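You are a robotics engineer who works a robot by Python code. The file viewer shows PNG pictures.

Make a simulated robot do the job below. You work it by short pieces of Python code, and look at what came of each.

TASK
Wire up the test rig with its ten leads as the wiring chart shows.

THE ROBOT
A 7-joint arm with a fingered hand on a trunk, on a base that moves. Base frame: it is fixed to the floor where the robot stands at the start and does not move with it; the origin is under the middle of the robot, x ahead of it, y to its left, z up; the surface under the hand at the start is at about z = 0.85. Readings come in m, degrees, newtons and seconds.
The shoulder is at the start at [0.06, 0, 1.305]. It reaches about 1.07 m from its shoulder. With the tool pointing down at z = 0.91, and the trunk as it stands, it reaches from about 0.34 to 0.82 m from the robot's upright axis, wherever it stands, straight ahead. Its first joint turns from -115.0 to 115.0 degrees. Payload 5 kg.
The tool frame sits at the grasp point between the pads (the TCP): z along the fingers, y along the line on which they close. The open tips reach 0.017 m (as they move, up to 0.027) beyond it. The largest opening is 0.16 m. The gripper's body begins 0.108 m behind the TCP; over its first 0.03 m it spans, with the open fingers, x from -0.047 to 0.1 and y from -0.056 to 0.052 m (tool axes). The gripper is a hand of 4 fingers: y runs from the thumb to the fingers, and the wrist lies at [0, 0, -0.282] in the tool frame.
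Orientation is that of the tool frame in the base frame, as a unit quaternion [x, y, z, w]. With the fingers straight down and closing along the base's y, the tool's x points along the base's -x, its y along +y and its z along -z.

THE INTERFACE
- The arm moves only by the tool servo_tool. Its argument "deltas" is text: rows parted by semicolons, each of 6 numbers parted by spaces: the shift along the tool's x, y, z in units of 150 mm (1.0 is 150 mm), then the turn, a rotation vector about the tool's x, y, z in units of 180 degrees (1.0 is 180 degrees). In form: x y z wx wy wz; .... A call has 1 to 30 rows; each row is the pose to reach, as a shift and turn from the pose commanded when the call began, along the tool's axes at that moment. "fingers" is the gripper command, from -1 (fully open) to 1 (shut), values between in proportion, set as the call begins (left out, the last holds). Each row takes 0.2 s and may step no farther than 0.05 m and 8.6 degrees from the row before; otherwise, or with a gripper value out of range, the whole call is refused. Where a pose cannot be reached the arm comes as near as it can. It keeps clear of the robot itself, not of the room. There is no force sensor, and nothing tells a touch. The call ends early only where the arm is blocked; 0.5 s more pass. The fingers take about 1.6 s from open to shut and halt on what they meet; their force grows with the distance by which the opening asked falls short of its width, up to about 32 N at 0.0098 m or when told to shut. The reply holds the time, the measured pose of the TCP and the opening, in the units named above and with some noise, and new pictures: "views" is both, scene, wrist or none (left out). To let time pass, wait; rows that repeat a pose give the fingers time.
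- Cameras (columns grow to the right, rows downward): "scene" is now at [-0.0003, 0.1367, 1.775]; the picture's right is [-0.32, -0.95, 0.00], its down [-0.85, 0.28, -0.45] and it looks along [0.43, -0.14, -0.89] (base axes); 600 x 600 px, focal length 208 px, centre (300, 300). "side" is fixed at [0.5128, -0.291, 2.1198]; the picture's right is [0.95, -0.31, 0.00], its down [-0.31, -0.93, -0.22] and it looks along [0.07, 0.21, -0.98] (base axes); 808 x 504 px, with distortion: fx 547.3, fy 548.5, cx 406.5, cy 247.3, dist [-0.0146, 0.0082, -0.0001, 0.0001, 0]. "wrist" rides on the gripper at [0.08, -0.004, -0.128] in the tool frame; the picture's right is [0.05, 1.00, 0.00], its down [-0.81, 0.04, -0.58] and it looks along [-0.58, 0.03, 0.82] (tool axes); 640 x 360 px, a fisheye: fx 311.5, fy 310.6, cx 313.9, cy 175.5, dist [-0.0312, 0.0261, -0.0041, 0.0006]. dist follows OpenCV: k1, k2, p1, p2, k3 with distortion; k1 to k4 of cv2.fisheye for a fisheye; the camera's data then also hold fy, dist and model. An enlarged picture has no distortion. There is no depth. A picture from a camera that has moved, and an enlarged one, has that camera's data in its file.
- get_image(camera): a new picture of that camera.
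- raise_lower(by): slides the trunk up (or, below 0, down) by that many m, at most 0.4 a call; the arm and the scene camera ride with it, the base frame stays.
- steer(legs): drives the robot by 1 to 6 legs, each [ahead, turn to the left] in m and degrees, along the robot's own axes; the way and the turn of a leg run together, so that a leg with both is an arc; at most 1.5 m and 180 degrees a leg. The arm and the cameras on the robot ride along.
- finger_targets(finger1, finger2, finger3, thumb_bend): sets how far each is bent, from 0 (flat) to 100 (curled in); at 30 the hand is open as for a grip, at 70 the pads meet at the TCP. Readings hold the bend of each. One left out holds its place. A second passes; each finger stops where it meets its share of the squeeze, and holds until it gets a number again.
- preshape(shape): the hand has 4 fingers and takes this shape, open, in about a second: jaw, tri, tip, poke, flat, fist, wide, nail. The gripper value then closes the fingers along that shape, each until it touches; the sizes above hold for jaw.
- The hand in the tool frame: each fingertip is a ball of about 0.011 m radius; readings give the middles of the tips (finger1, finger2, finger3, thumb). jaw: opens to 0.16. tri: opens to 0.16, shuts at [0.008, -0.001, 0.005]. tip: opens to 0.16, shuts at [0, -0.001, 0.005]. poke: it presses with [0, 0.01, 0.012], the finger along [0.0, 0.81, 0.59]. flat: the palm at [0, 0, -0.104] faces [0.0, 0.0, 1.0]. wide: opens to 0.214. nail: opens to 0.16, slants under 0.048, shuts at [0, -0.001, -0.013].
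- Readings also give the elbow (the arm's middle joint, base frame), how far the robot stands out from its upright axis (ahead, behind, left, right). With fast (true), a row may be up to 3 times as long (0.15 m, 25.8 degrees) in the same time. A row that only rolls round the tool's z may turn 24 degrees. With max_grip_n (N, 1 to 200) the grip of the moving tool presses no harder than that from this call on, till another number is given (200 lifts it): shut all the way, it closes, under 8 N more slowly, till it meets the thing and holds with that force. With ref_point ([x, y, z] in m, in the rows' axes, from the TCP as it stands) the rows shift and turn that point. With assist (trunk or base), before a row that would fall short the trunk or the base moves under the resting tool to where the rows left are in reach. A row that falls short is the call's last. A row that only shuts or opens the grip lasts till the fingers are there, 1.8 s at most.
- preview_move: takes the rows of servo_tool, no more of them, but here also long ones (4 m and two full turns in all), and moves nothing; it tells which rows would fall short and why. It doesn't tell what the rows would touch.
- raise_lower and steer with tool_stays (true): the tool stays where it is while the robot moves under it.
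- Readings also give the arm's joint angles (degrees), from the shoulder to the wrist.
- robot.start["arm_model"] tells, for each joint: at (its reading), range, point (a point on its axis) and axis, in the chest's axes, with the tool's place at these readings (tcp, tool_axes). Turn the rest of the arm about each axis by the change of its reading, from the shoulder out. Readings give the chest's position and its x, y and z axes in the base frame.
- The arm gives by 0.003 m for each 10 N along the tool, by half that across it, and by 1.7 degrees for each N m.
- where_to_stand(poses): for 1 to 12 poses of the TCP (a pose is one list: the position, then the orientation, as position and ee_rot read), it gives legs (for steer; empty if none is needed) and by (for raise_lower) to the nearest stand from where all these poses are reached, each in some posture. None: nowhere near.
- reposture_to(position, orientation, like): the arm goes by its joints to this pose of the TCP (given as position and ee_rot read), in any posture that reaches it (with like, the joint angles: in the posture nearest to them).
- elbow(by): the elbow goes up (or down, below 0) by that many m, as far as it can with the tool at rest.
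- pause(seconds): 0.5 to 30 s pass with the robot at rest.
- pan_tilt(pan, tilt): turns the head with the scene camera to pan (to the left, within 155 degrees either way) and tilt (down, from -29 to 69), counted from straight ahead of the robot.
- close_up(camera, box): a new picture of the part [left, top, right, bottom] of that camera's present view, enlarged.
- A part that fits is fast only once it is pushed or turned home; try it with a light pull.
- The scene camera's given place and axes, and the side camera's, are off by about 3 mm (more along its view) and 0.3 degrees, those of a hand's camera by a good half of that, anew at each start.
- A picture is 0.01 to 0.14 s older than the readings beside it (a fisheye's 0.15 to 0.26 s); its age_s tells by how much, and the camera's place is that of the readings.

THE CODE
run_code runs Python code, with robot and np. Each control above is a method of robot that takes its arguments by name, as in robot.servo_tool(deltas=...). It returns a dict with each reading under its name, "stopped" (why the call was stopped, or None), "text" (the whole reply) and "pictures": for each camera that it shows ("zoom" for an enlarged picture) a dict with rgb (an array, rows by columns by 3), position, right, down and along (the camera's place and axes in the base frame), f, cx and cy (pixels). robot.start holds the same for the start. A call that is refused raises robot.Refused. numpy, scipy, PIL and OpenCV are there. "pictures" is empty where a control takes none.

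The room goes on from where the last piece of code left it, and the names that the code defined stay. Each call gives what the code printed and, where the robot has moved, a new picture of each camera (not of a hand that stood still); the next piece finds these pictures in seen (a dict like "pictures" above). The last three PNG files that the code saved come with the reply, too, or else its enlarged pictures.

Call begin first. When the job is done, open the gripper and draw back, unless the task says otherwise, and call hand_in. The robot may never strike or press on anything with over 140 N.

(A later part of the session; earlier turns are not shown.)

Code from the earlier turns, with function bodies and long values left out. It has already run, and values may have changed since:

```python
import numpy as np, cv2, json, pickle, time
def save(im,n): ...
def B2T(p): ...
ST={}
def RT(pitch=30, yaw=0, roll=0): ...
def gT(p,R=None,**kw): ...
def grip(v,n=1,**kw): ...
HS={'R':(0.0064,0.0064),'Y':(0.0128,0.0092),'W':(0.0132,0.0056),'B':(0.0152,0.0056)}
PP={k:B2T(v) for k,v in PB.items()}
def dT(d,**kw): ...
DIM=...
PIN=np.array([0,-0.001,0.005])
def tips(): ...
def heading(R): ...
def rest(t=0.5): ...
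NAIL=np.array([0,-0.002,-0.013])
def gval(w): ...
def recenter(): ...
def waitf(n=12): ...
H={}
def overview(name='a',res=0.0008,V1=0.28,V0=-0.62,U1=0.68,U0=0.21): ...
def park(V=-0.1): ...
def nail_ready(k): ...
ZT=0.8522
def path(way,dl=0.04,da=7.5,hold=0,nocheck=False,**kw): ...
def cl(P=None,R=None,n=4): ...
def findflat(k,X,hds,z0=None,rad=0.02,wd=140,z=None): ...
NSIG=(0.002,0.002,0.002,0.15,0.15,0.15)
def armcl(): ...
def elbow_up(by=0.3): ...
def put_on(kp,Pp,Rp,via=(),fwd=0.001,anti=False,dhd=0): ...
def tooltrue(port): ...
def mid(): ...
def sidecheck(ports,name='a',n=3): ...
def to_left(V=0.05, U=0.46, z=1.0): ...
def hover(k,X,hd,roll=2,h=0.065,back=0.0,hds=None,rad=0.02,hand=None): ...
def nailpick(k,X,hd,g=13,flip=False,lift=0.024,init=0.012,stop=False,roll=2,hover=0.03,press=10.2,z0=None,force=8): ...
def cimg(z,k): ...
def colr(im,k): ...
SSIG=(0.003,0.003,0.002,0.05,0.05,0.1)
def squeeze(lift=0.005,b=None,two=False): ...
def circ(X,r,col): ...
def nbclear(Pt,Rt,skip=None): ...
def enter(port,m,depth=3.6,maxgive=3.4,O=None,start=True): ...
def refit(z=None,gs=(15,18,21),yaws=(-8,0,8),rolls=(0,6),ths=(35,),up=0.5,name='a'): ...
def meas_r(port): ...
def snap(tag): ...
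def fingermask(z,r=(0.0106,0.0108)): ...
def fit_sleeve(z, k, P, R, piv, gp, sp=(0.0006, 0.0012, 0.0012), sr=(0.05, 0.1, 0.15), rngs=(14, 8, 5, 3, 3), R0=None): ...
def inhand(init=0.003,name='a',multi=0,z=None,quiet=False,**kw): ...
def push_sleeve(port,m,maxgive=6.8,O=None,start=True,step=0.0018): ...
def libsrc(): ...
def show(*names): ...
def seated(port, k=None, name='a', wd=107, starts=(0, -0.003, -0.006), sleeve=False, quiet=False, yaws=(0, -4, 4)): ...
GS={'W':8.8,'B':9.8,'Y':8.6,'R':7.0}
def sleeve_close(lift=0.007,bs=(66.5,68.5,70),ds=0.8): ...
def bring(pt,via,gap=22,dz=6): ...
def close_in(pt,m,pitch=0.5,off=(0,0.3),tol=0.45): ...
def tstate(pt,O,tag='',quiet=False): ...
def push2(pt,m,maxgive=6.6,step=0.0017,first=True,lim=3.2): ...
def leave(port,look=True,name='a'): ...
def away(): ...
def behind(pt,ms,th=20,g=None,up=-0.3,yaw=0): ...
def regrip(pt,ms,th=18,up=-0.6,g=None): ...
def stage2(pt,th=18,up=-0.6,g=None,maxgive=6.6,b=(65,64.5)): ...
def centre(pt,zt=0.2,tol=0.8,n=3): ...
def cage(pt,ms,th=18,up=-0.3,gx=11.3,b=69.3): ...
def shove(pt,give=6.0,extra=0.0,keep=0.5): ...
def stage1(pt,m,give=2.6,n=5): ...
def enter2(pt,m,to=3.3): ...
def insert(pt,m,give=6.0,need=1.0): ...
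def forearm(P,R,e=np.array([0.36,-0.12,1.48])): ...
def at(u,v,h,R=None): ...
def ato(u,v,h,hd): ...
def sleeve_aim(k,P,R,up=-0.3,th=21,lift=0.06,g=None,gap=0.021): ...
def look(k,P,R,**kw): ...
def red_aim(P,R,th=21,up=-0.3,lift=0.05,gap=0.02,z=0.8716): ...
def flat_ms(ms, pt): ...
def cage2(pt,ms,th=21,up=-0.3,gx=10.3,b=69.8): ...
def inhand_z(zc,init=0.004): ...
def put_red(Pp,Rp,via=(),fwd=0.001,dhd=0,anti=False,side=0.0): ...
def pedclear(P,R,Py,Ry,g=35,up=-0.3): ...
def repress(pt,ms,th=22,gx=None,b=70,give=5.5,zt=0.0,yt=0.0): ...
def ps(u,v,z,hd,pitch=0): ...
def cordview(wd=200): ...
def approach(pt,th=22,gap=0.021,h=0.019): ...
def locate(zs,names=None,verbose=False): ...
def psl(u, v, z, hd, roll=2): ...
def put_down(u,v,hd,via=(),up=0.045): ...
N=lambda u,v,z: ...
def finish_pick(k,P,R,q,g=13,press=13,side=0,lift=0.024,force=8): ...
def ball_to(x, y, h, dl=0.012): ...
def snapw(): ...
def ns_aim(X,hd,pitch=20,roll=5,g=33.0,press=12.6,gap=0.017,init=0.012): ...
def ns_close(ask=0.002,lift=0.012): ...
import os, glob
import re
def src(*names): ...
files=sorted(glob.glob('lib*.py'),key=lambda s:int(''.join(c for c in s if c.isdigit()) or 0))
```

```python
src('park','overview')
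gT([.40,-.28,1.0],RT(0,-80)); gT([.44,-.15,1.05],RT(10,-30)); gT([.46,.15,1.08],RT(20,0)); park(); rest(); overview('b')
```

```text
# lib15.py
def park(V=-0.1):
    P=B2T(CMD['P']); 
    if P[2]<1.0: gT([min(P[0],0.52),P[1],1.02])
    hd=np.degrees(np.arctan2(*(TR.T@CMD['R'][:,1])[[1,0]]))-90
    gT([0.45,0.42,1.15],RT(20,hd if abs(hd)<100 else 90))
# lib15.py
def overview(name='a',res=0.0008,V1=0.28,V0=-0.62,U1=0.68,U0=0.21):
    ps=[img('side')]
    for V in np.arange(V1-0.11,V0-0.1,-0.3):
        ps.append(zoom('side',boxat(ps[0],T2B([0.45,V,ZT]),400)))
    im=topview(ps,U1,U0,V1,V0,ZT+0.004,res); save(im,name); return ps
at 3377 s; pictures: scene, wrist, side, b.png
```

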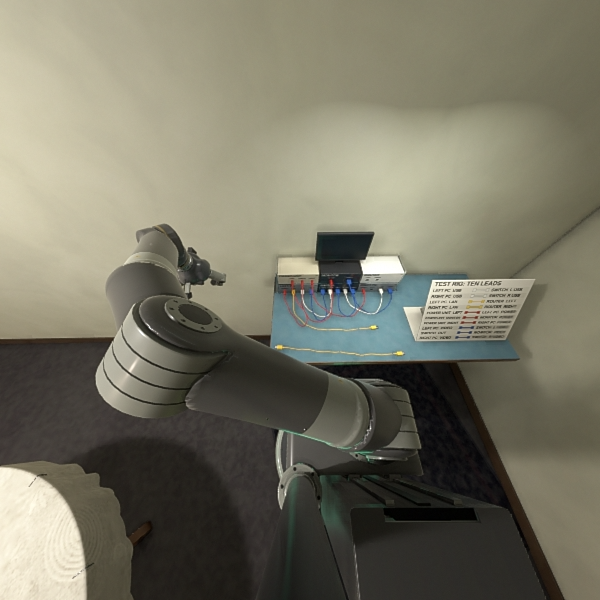

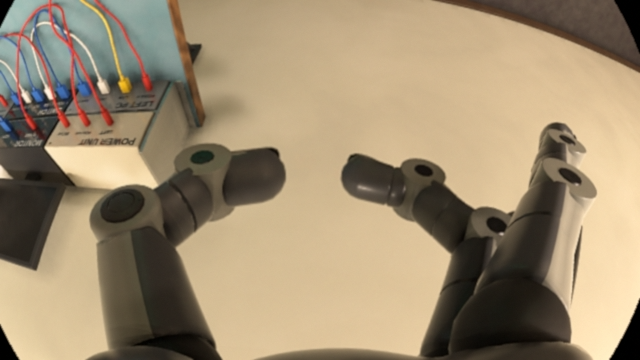

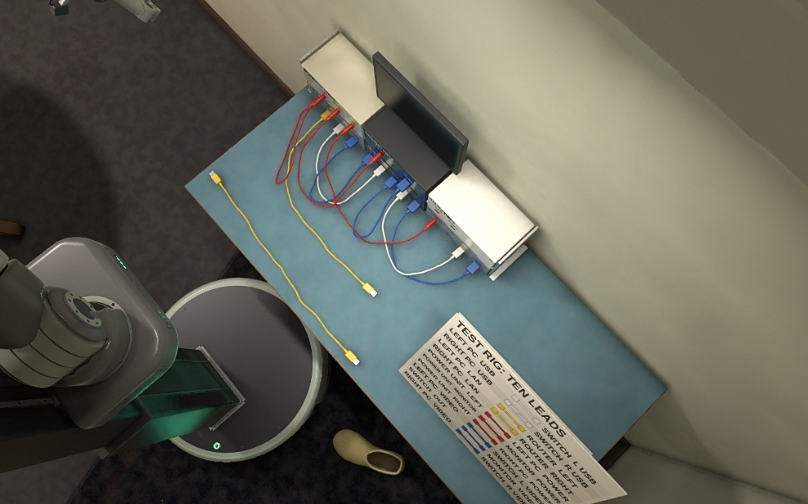

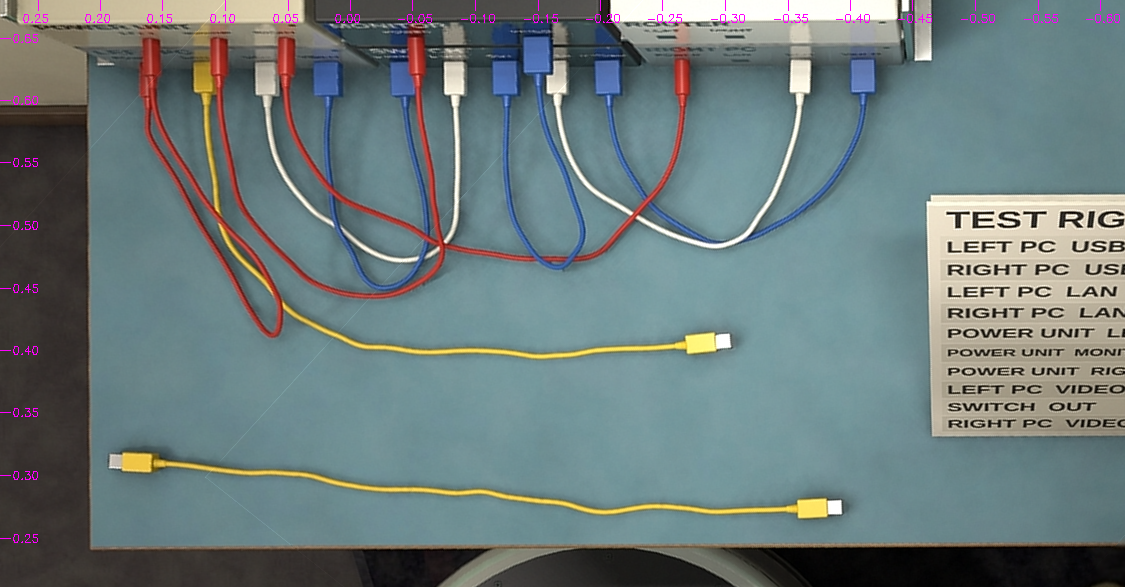

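```python
gT([.46,.15,1.08],RT(20,0)); elbow_up(.2); gT([.44,-.15,1.05],RT(10,-30)); gT([.40,-.28,1.0],RT(0,-80))
nail_ready('Y'); Py,Ry,q=hover('Y',(.406,-.281),-87); print(B2T(Py),heading(Ry),armcl())
ok=nailpick('Y',B2T(Py),heading(Ry),g=12,press=14); print(ok)
```

```text
('elbow', [0.08, 0.1, 1.61], 'chart', 613, 'mon', 332) [-71.6, 27.6, -46.4, 122.8, -146.2, -24.9, 103.0]
found Y [ 0.4098 -0.2947  0.8591] [-84.8   0.9  -0.2] inl 0.93
[ 0.4098 -0.2947  0.8591] -84.77780482852333 ('elbow', [0.31, -0.05, 1.49], 'chart', 161, 'mon', 229)
found Y [ 0.4077 -0.294   0.8578] [-84.9   1.6  -0.3] inl 0.99
[-12.3   0.1   8. ] h 14.4 inl 0.97
   in hand [-12.4   1.5 -10.1] [ 0.3  1.1 -1.1] inl 0.85 sc 154 T [ 0.4092 -0.2931  0.8807] [-85.1   1.1   3.4]
gap 32.2 [13.0, 73.0, 13.0, 58.0]
True
at 3402 s; pictures: scene, wrist, side, a.png
```

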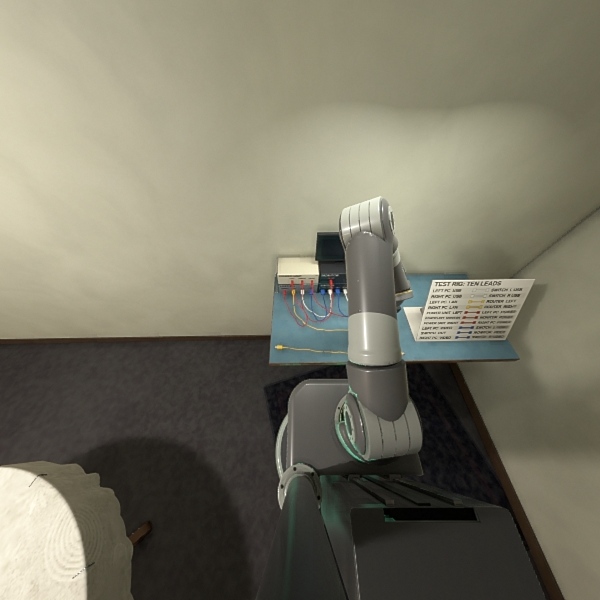

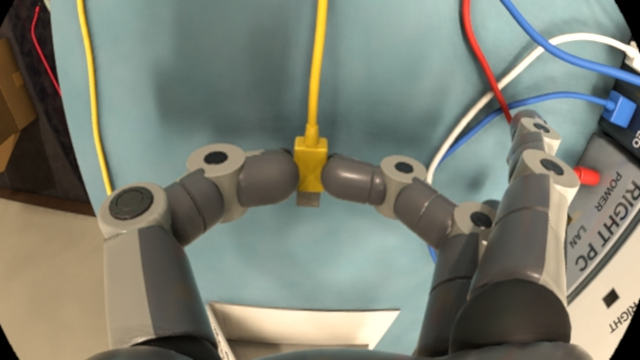

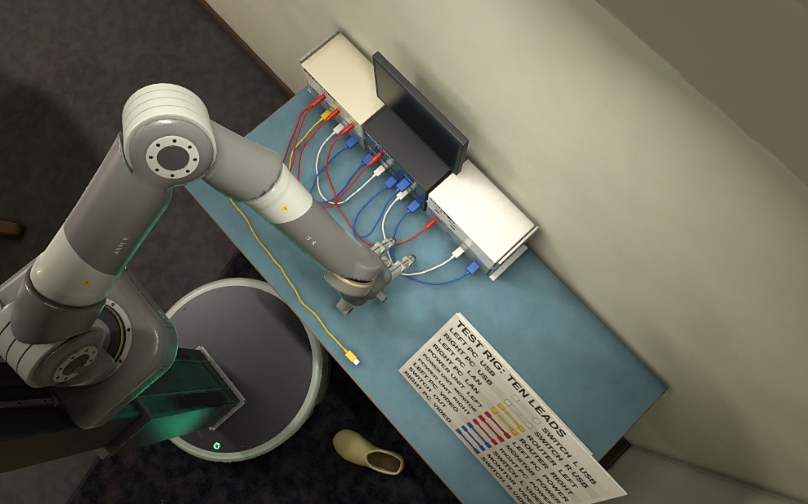

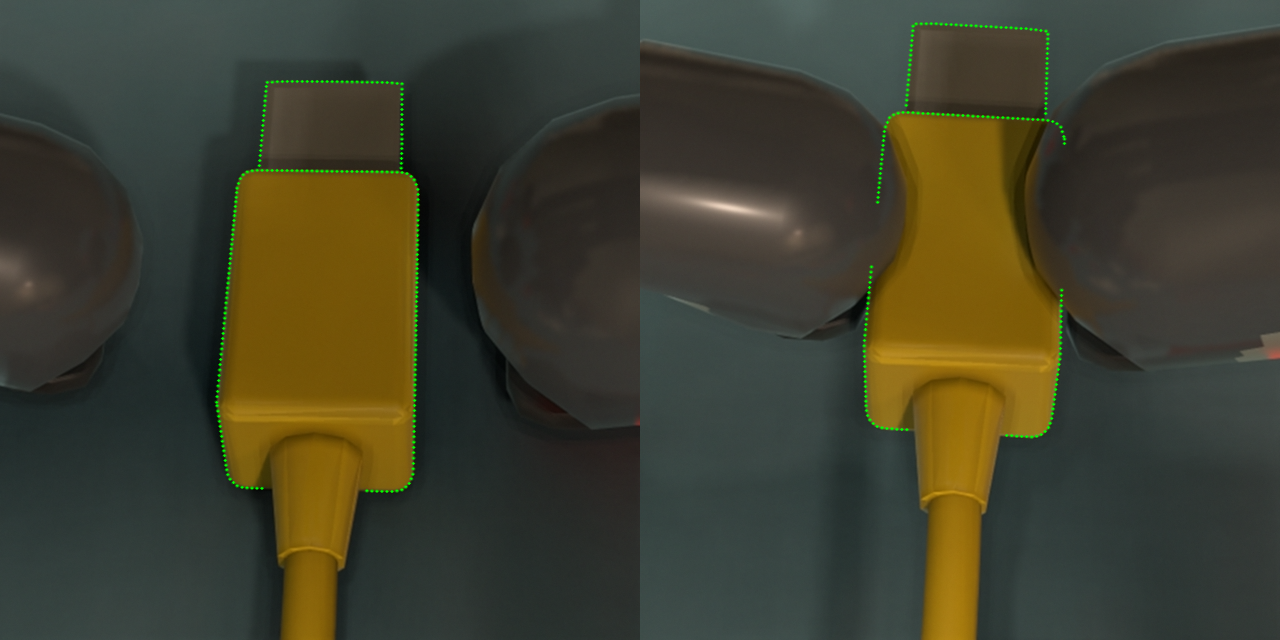

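```python
r=put_down(.390,-.300,-86); print(r if r is None else [type(x) for x in r])
Pp,Rp,q=findflat('Y',(.391,-.322),[-86],rad=0.012); print(B2T(Pp),heading(Rp))
```

```text
found Y [ 0.3973 -0.3359  0.8583] [-87.3   1.2   0.1] inl 0.99
[<class 'numpy.ndarray'>, <class 'numpy.ndarray'>, <class 'dict'>]
found Y [ 0.3974 -0.3359  0.8584] [-87.3   1.1   0.1] inl 0.99
[ 0.3974 -0.3359  0.8584] -87.30426433519382
at 3409 s; pictures: scene, wrist, side, a.png
```

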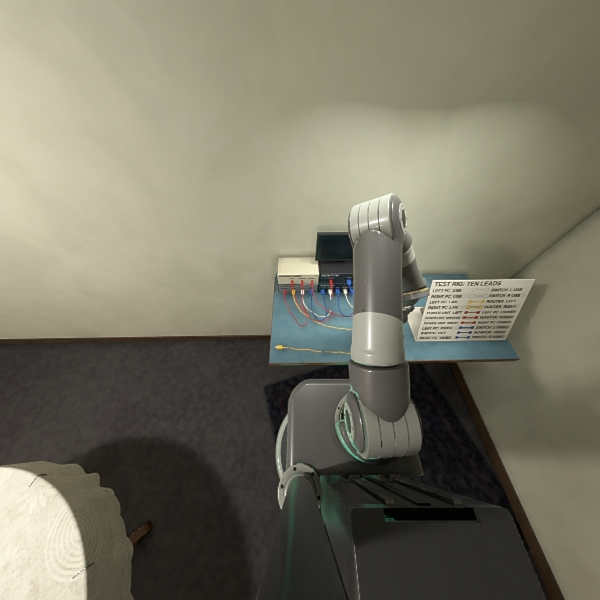

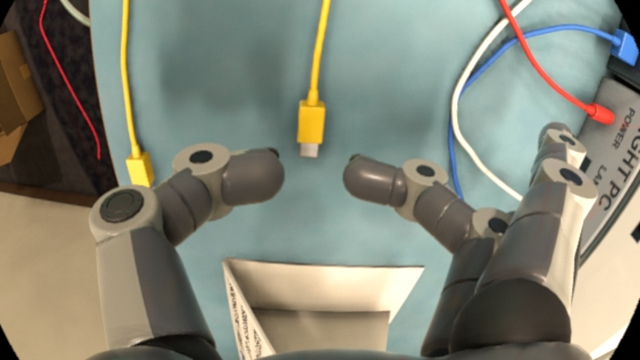

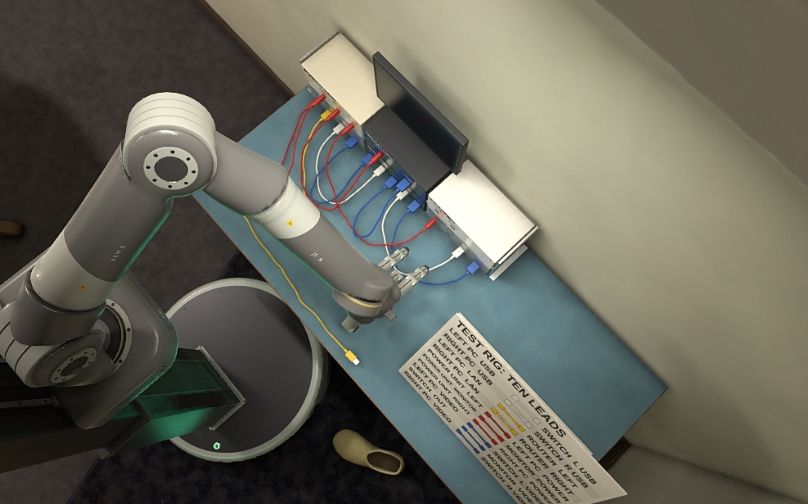

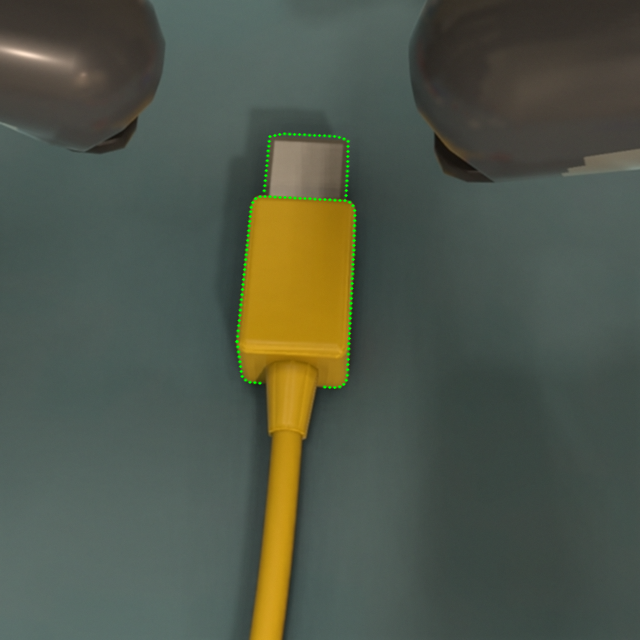

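```python
dT([0,0,0.02]); Py,Ry,q=hover('Y',(.274,-.369),-90); print(B2T(Py),heading(Ry),armcl(),cl(n=2))
ok=nailpick('Y',B2T(Py),heading(Ry),g=12,press=14); print(ok,armcl(),ST['joints'] if 'joints' in ST else '')
```

```text
found Y [ 0.2773 -0.3821  0.8588] [-87.9   1.4  -0.3] inl 0.99
[ 0.2773 -0.3821  0.8588] -87.89667931366647 ('elbow', [0.3, -0.14, 1.5], 'chart', 188, 'mon', 355) [(51.6, 'th', 'table'), (52.5, 'f2', 'table')]
found Y [ 0.2772 -0.3822  0.8596] [-87.8   1.6  -0.1] inl 0.99
[-12.   -0.2   7.9] h 14.4 inl 0.99
   in hand [-12.1   1.9 -10.1] [0.4 1.3 2. ] inl 0.76 sc 158 T [ 0.276  -0.3826  0.8822] [-88.    1.3   0. ]
gap 33.3 [14.0, 73.0, 14.0, 58.0]
True ('elbow', [0.3, -0.16, 1.49], 'chart', 177, 'mon', 351)
at 3421 s; pictures: scene, wrist, side, a.png
```

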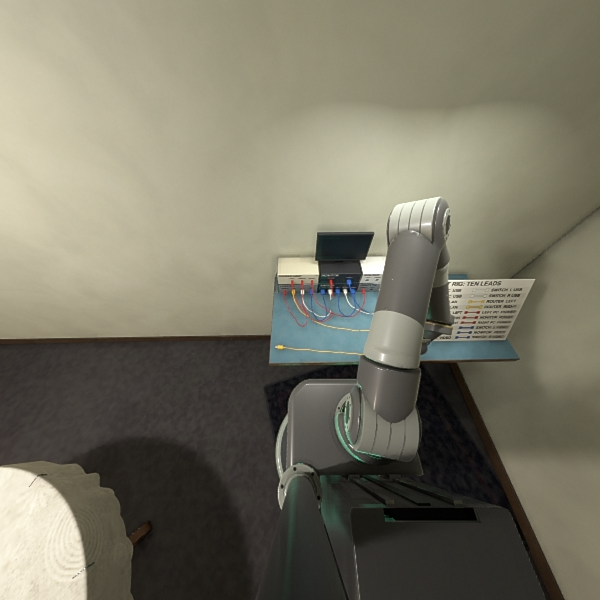

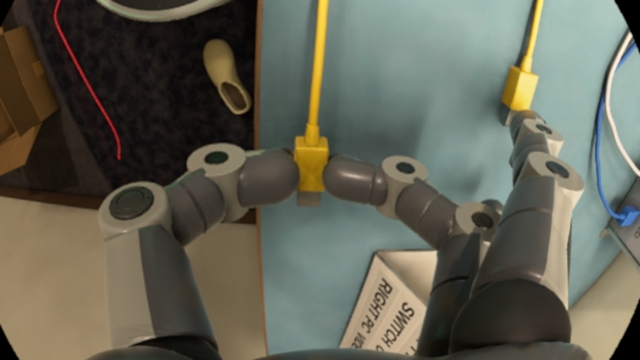

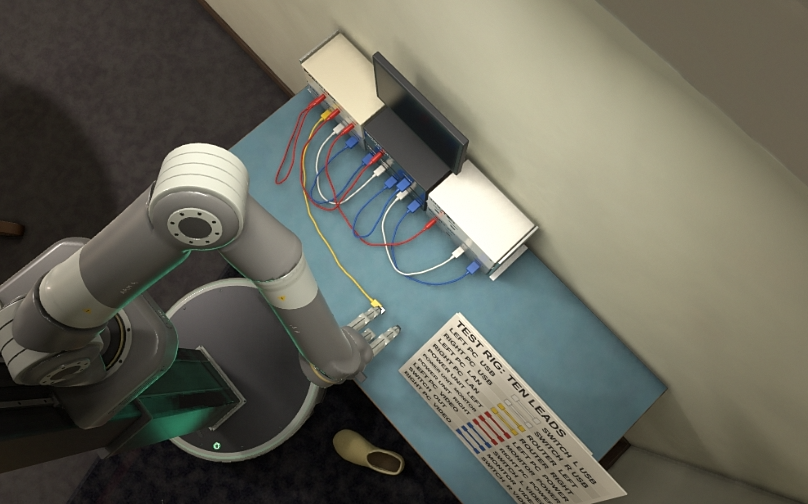

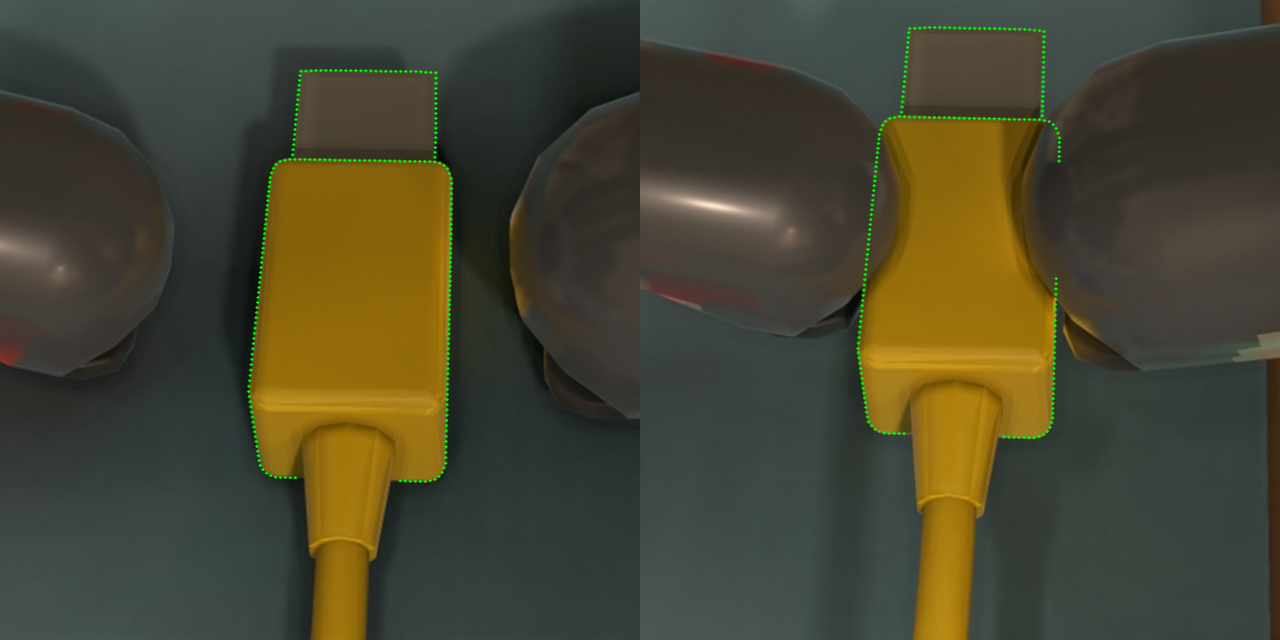

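```python
path([psl(.28,-.345,ZT+.05,-88),psl(.345,-.29,ZT+.05,-84)],dl=0.02,da=4); rest(); recenter()
Pp2,Rp2,q=findflat('Y',B2T(Pp-Rp[:,0]*0.012),[heading(Rp)],rad=0.012); print(B2T(Pp2),heading(Rp2),B2T(Pp))
```

```text
found Y [ 0.3964 -0.3365  0.858 ] [-86.9   1.   -1. ] inl 0.56
[ 0.3964 -0.3365  0.858 ] -86.9078286368346 [ 0.3974 -0.3359  0.8584]
at 3424 s; pictures: scene, wrist, side, a.png
```

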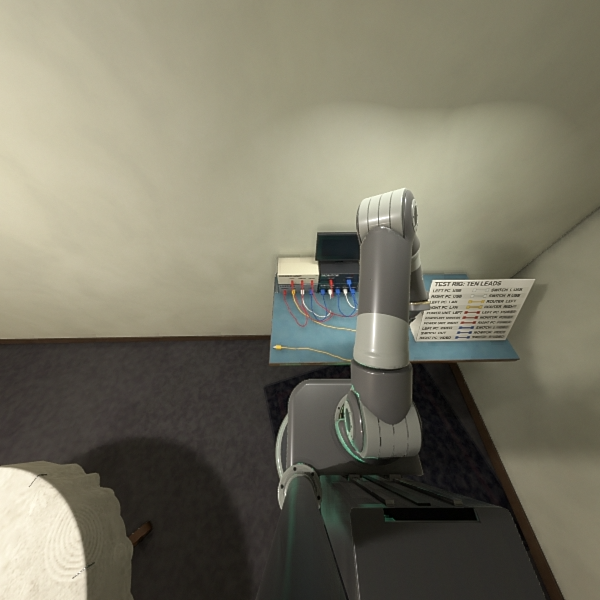

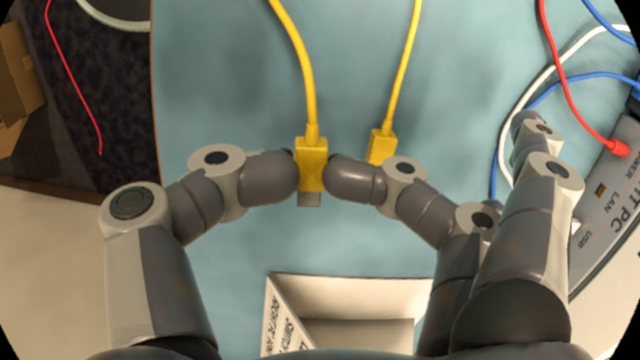

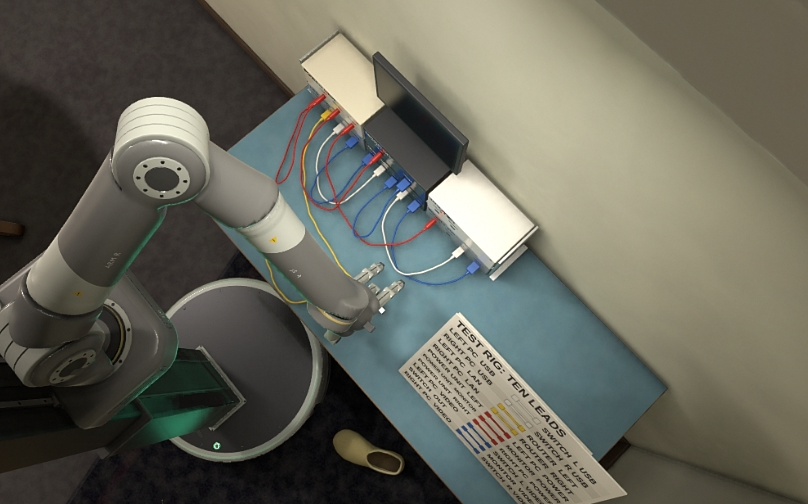

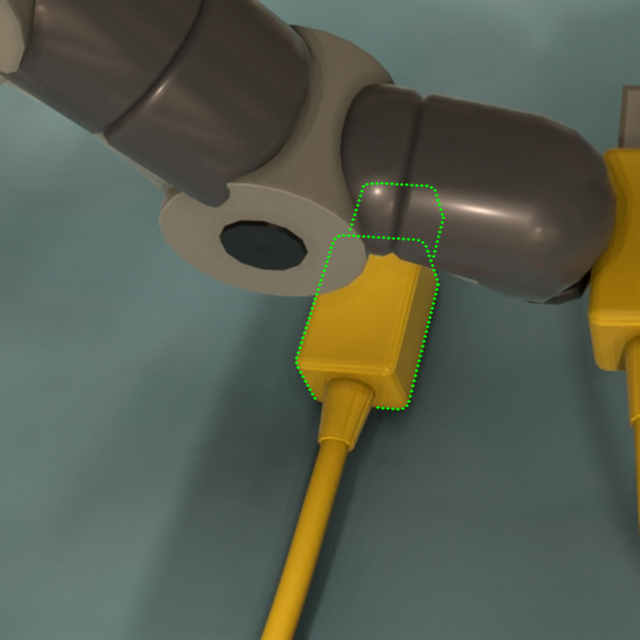

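```python
path([psl(.40,-.30,ZT+.05,-78),psl(.425,-.305,ZT+.05,-75),psl(.395,-.292,ZT+.04,-82)],dl=0.015,da=4); rest(); recenter()
P,R=put_on('Y',Pp,Rp,via=[],fwd=0,dhd=4)
```

```text
in hand [-12.4   1.8  -9.7] [0.4 0.7 1.7] inl 0.78 sc 133 T [ 0.4006 -0.3364  0.8739] [-83.4   0.3  -0.3]
   in hand [-12.9   1.8  -9.2] [0.7 0.4 2. ] inl 0.74 sc 138 T [ 0.3992 -0.336   0.873 ] [-83.7  -0.1  -0.6]
plug Y T [ 0.4025 -0.3433  0.8719] ypr [-83.7  -0.2   0.4] inl 0.93 n 223
moved [ 7.9  3.4 -0.5] -0.4
at 3434 s; pictures: scene, wrist, side, a.png
```

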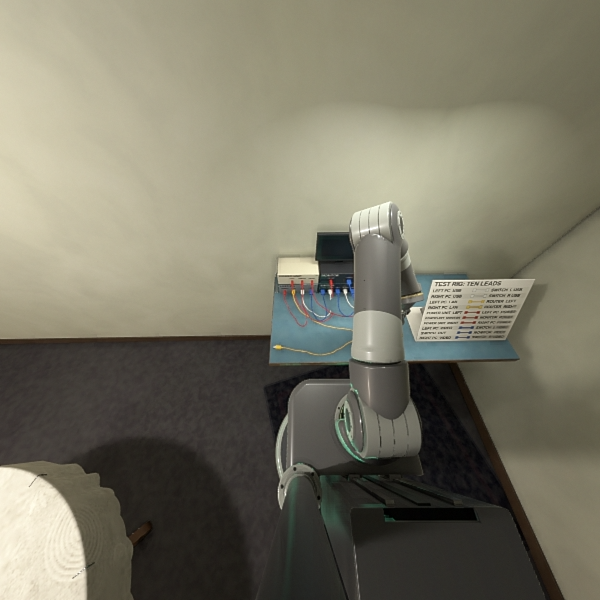

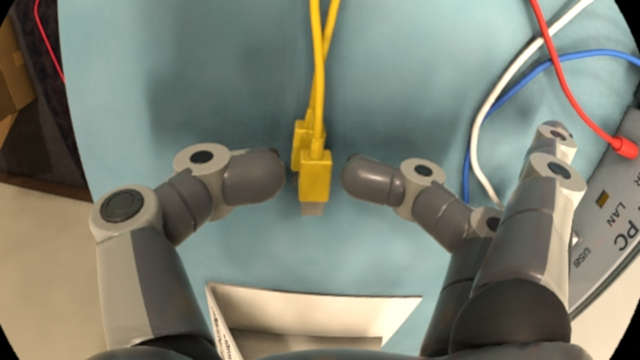

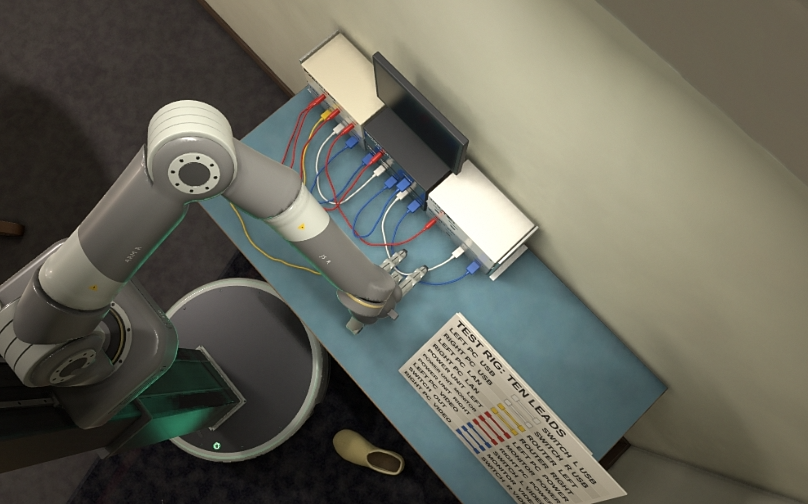

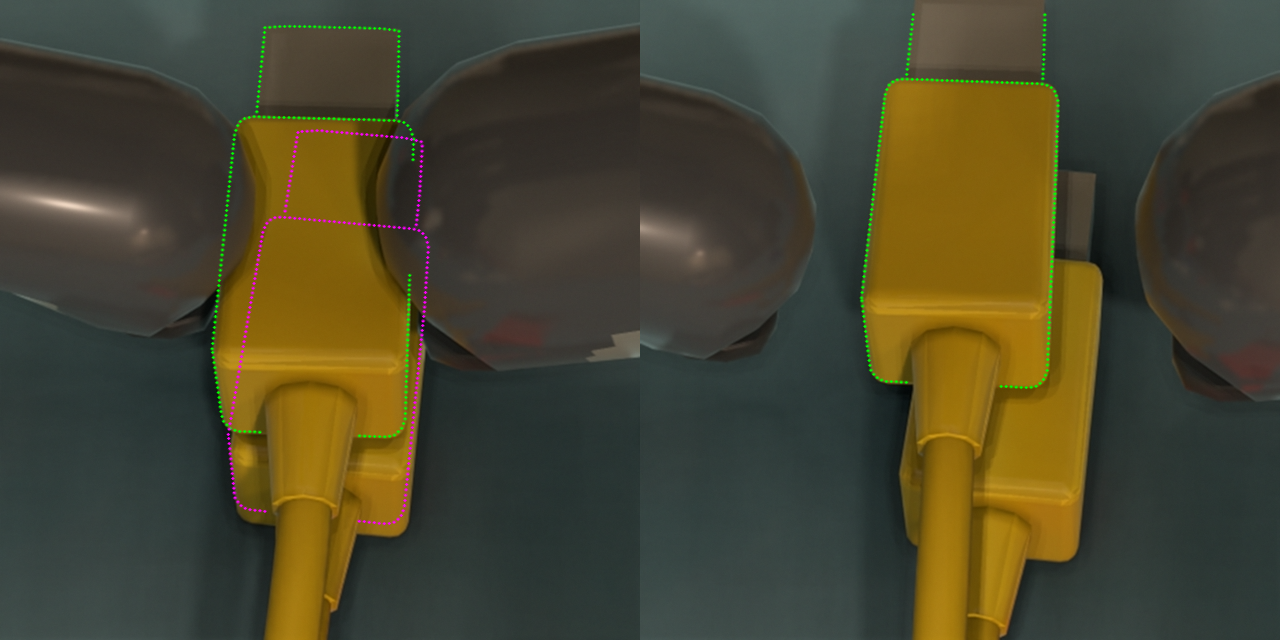

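```python
ok=nailpick('Y',B2T(P),heading(R),g=12,press=14.3,z0=ZT+0.01285,hover=0.015,init=0.006,lift=0.016); print(ok)
path([psl(.392,-.262,ZT+.04,-84)],dl=0.012,da=4); rest(); recenter()
Pp2,Rp2,q=findflat('Y',B2T(Pp-Rp[:,0]*0.012),[heading(Rp)],rad=0.012,name='b') if 'name' in findflat.__code__.co_varnames else findflat('Y',B2T(Pp-Rp[:,0]*0.012),[heading(Rp)],rad=0.012)
print(B2T(Pp2),heading(Rp2),B2T(Pp))
```

```text
found Y [ 0.4028 -0.3443  0.873 ] [-83.5   1.6  -0. ] inl 0.92
[-12.4   0.1   8.1] h 14.6 inl 0.92
   in hand [-12.6   2.  -10.3] [-1.1  0.5  2.9] inl 0.79 sc 145 T [ 0.4025 -0.3441  0.8886] [-82.4   0.5  -0.9]
gap 32.6 [13.0, 73.0, 15.0, 58.0]
True
found Y [ 0.404  -0.3247  0.8597] [-84.7  -0.4  -1.6] inl 0.36
[ 0.404  -0.3247  0.8597] -84.68387943520365 [ 0.3974 -0.3359  0.8584]
at 3445 s; pictures: scene, wrist, side, a.png
```

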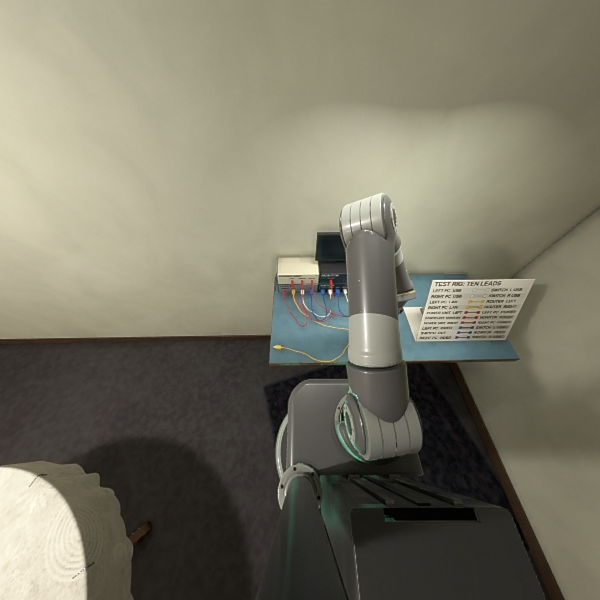

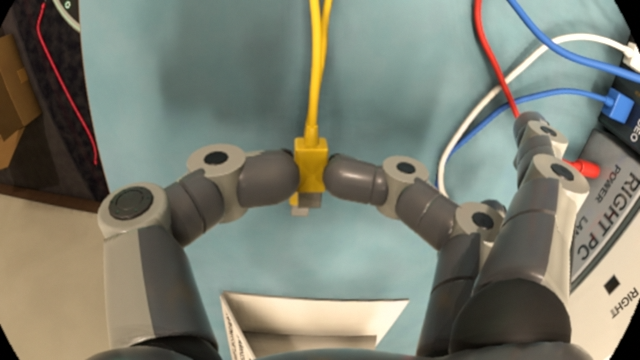

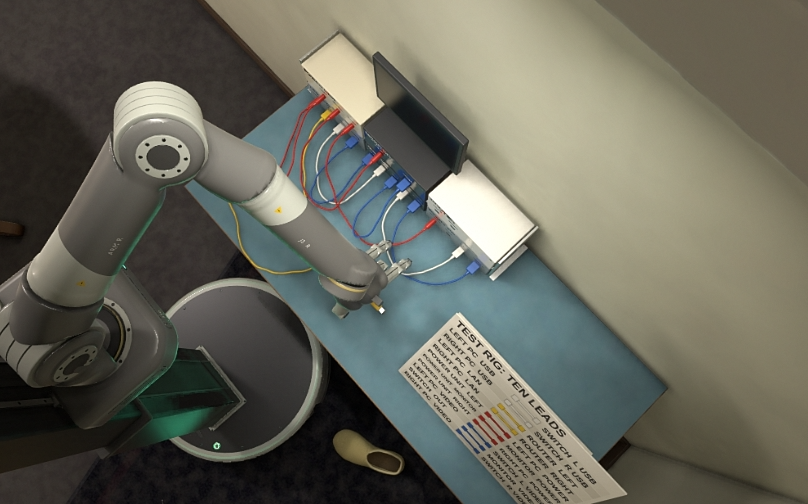

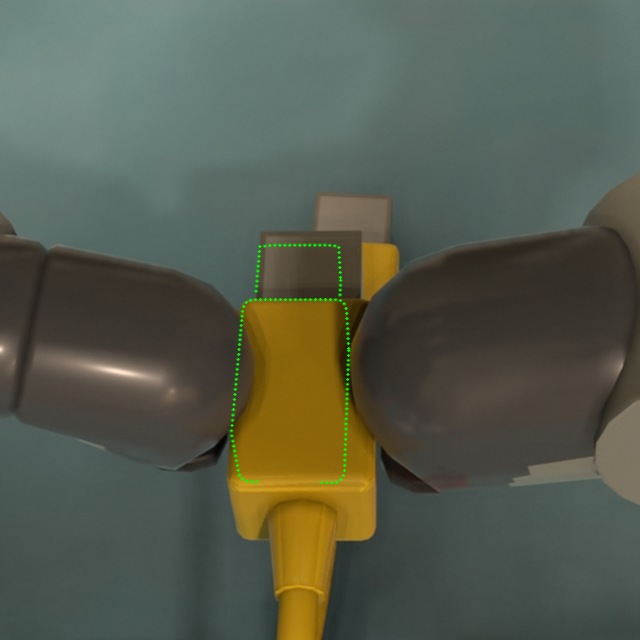

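```python
Pq=Pp+Rp@np.array([-0.001,-0.0015,0])
P,R=put_on('Y',Pq,Rp,via=[],fwd=-0.001,dhd=3)
```

```text
in hand [-12.8   1.9 -10. ] [-0.8  0.3  2.8] inl 0.82 sc 147 T [ 0.3988 -0.3362  0.8737] [-84.2  -0.2   0.3]
   in hand [-12.7   2.1 -10.3] [-0.8  0.6  3.8] inl 0.80 sc 140 T [ 0.3964 -0.3357  0.8723] [-84.2  -0.1  -0.6]
plug Y T [ 0.3958 -0.3328  0.8672] ypr [-88.  -20.6   0.2] inl 0.39 n 120
moved [-1.2 -0.5 -5.3] -3.7
at 3454 s; pictures: scene, wrist, side, a.png
```

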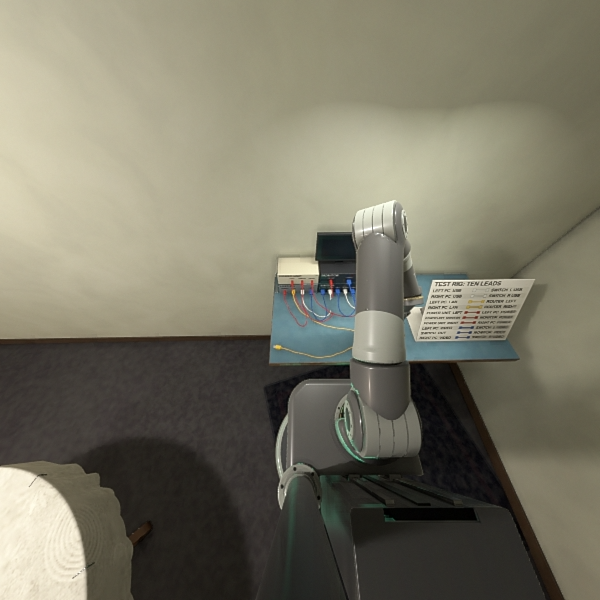

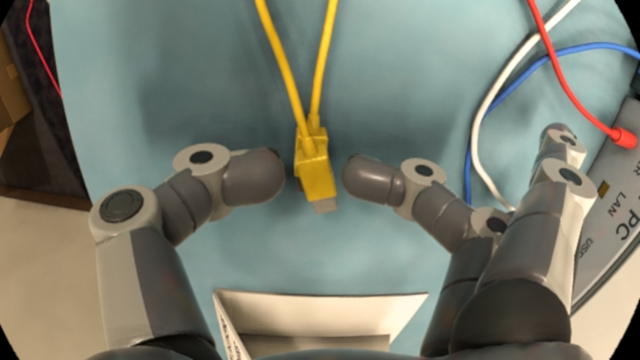

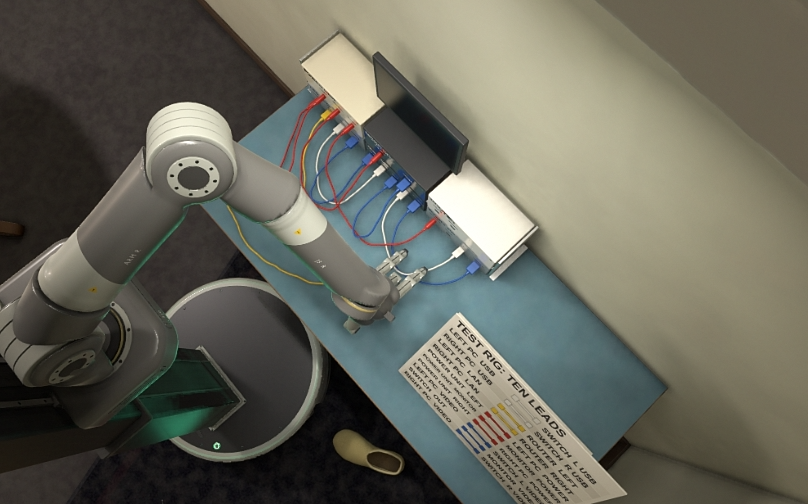

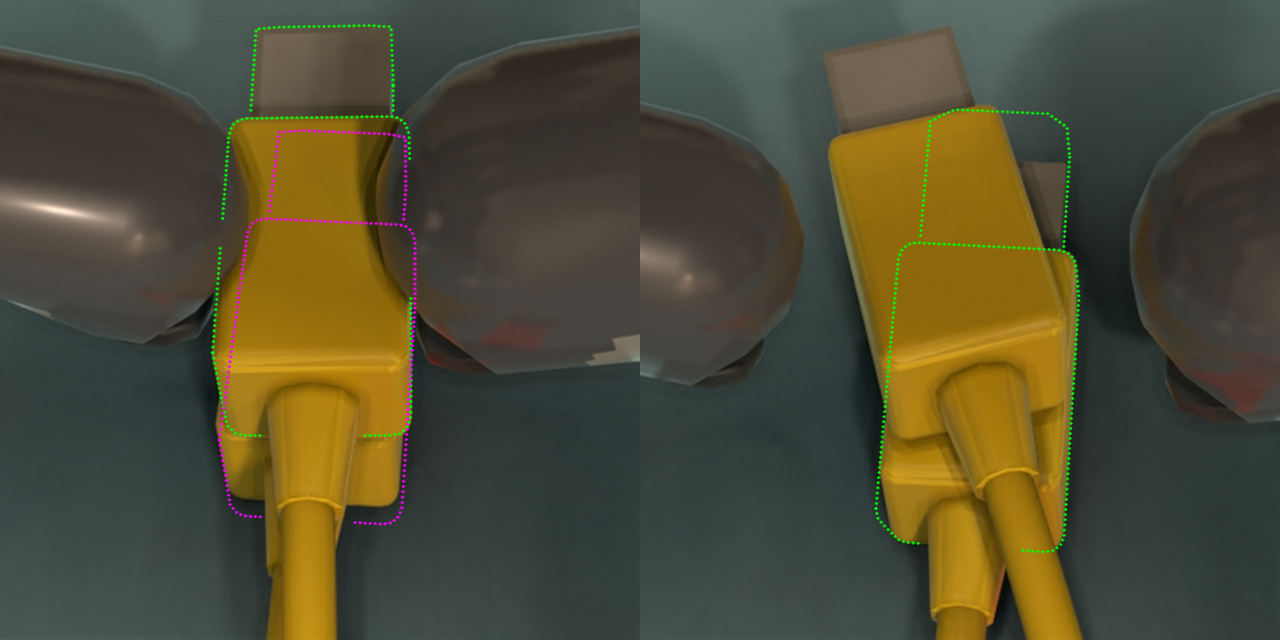

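```python
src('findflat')
P,R,q=findflat('Y',(.398,-.325),[-65],rad=0.008,wd=115,z0=ZT+0.01285)
def ballgap(P,R,Pp,Rp,k='Y'):
    out=[]
    for s in (1,-1):
      for y in (13.7,21):
        c=P+R@np.array([-(DIM[k]['L']+GS[k]),s*y,0])/1000; x=Rp.T@(c-Pp)*1000
        d=np.linalg.norm(np.maximum(np.abs(x-[-12,0,0])-np.array([10.5,6,4.9]),0))-1.5-11
        ds=np.linalg.norm([max(0,x[0]+24),x[1],x[2]])-3.2-11
        out.append((round(d,1),round(ds,1)))
    return out
print(Rp.T@(P-Pp)*1000,ballgap(P,R,Pp,Rp))
```

```text
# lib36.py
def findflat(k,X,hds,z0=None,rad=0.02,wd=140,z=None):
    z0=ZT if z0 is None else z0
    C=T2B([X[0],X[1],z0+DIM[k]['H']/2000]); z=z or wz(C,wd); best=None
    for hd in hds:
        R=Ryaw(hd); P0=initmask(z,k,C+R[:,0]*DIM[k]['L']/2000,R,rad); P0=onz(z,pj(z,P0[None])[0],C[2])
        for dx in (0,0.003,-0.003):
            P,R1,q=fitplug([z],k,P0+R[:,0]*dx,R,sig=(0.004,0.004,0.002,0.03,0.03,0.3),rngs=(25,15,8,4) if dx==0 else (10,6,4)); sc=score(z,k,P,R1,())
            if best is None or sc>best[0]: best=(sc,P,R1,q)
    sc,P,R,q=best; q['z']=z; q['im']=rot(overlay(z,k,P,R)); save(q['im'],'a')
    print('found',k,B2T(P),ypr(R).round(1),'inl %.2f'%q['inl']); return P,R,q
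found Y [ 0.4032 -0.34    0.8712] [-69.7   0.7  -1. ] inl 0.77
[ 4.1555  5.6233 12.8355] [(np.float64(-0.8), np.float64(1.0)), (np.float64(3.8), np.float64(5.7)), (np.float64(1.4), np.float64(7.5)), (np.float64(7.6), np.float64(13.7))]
at 3454 s; pictures: a.png
```

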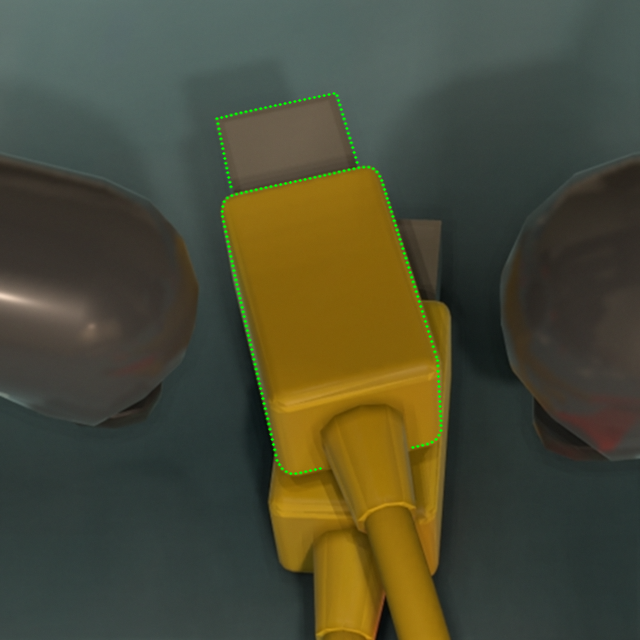

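```python
sleeve_aim('Y',P,R); save(H['im0'],'a'); print(armcl())
```

```text
hand [0.0, 65.0, 100.0, 65.0] (array([-0.0007,  0.0198,  0.0056]), array([-0.0002, -0.0225,  0.0042]))
plug Y T [ 0.4041 -0.3394  0.8725] ypr [-69.   -0.2   0.4] inl 0.85 n 222
plug Y T [ 0.4051 -0.3391  0.8704] ypr [-69.    0.    0.2] inl 0.83 n 206
plug Y T [ 0.4033 -0.3389  0.8721] ypr [-68.9   0.3   0.2] inl 0.89 n 216
(array([-31.0264,   0.9682,   0.3288]), array([-0. , 21.6,  0.2])) [(7.1, 'th', 'table'), (7.3, 'f2', 'table'), (16.4, 'f1', 'table')]
plug Y T [ 0.4044 -0.3392  0.8715] ypr [-69.    0.3   0.2] inl 0.90 n 218
(array([-32.5182,   0.1849,  -0.7415]), array([-0. , 21.6,  0.1])) [ 1.3805 -0.9401  1.6926]
('elbow', [0.32, 0.01, 1.46], 'chart', 231, 'mon', 276)
at 3468 s; pictures: scene, wrist, side, a.png
```

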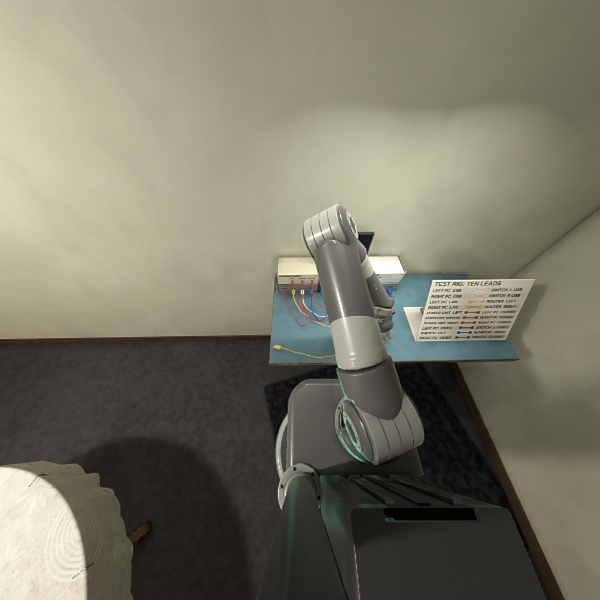

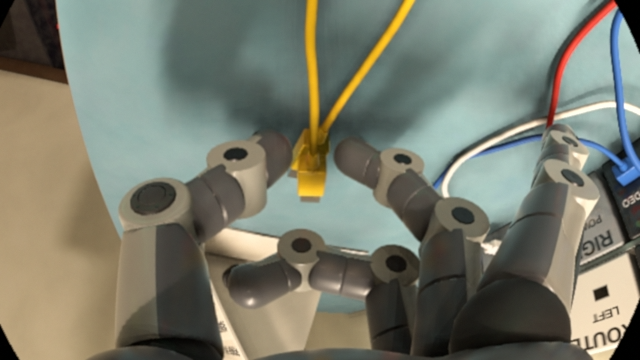

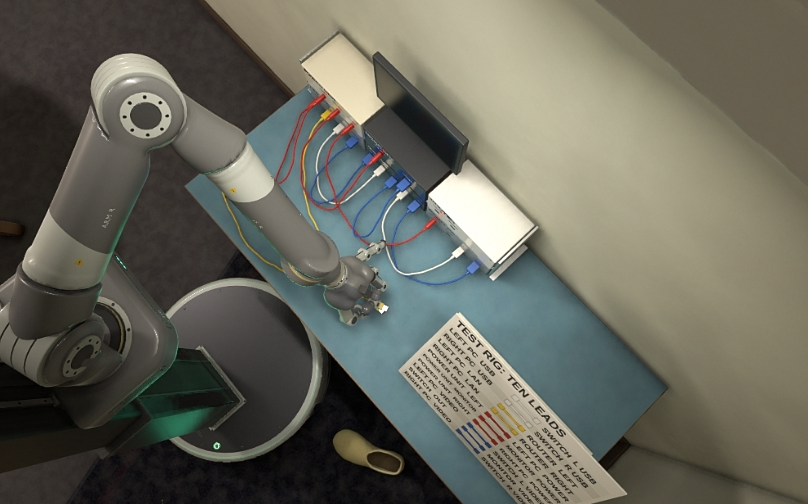

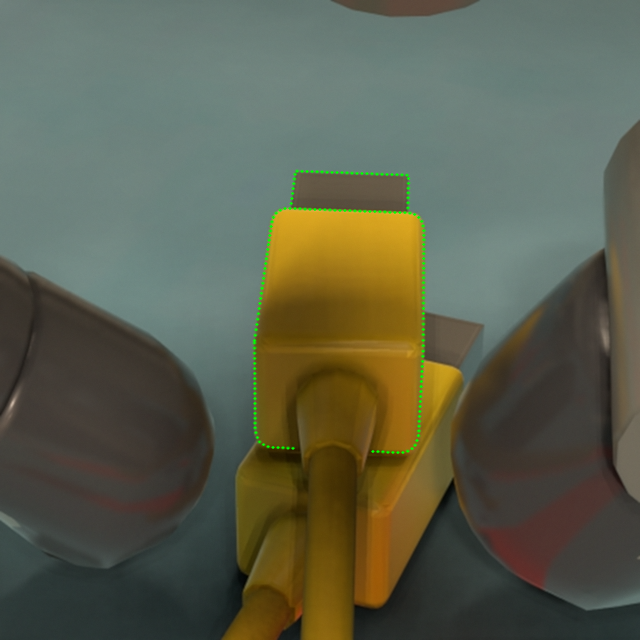

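```python
q=sleeve_close(ds=.8); print(PP['RPC_LAN'],PP['RT_RIGHT'],PP['RT_LEFT'])
```

```text
d 25.6 23.8 [ 0.4 15.6  7.9] [ 0.5 -7.7  3. ]
   in hand [-33.6  -4.1  -1. ] [-1.7 20.8 13.5] inl 0.89 sc 173 n 148 T [ 0.4094 -0.3382  0.8784] [-67.3  -0.1 -13.2]
[ 0.6282 -0.3137  0.876 ] [ 0.6282 -0.3197  0.954 ] [ 0.6282 -0.2697  0.954 ]
at 3475 s; pictures: scene, wrist, side, a.png
```

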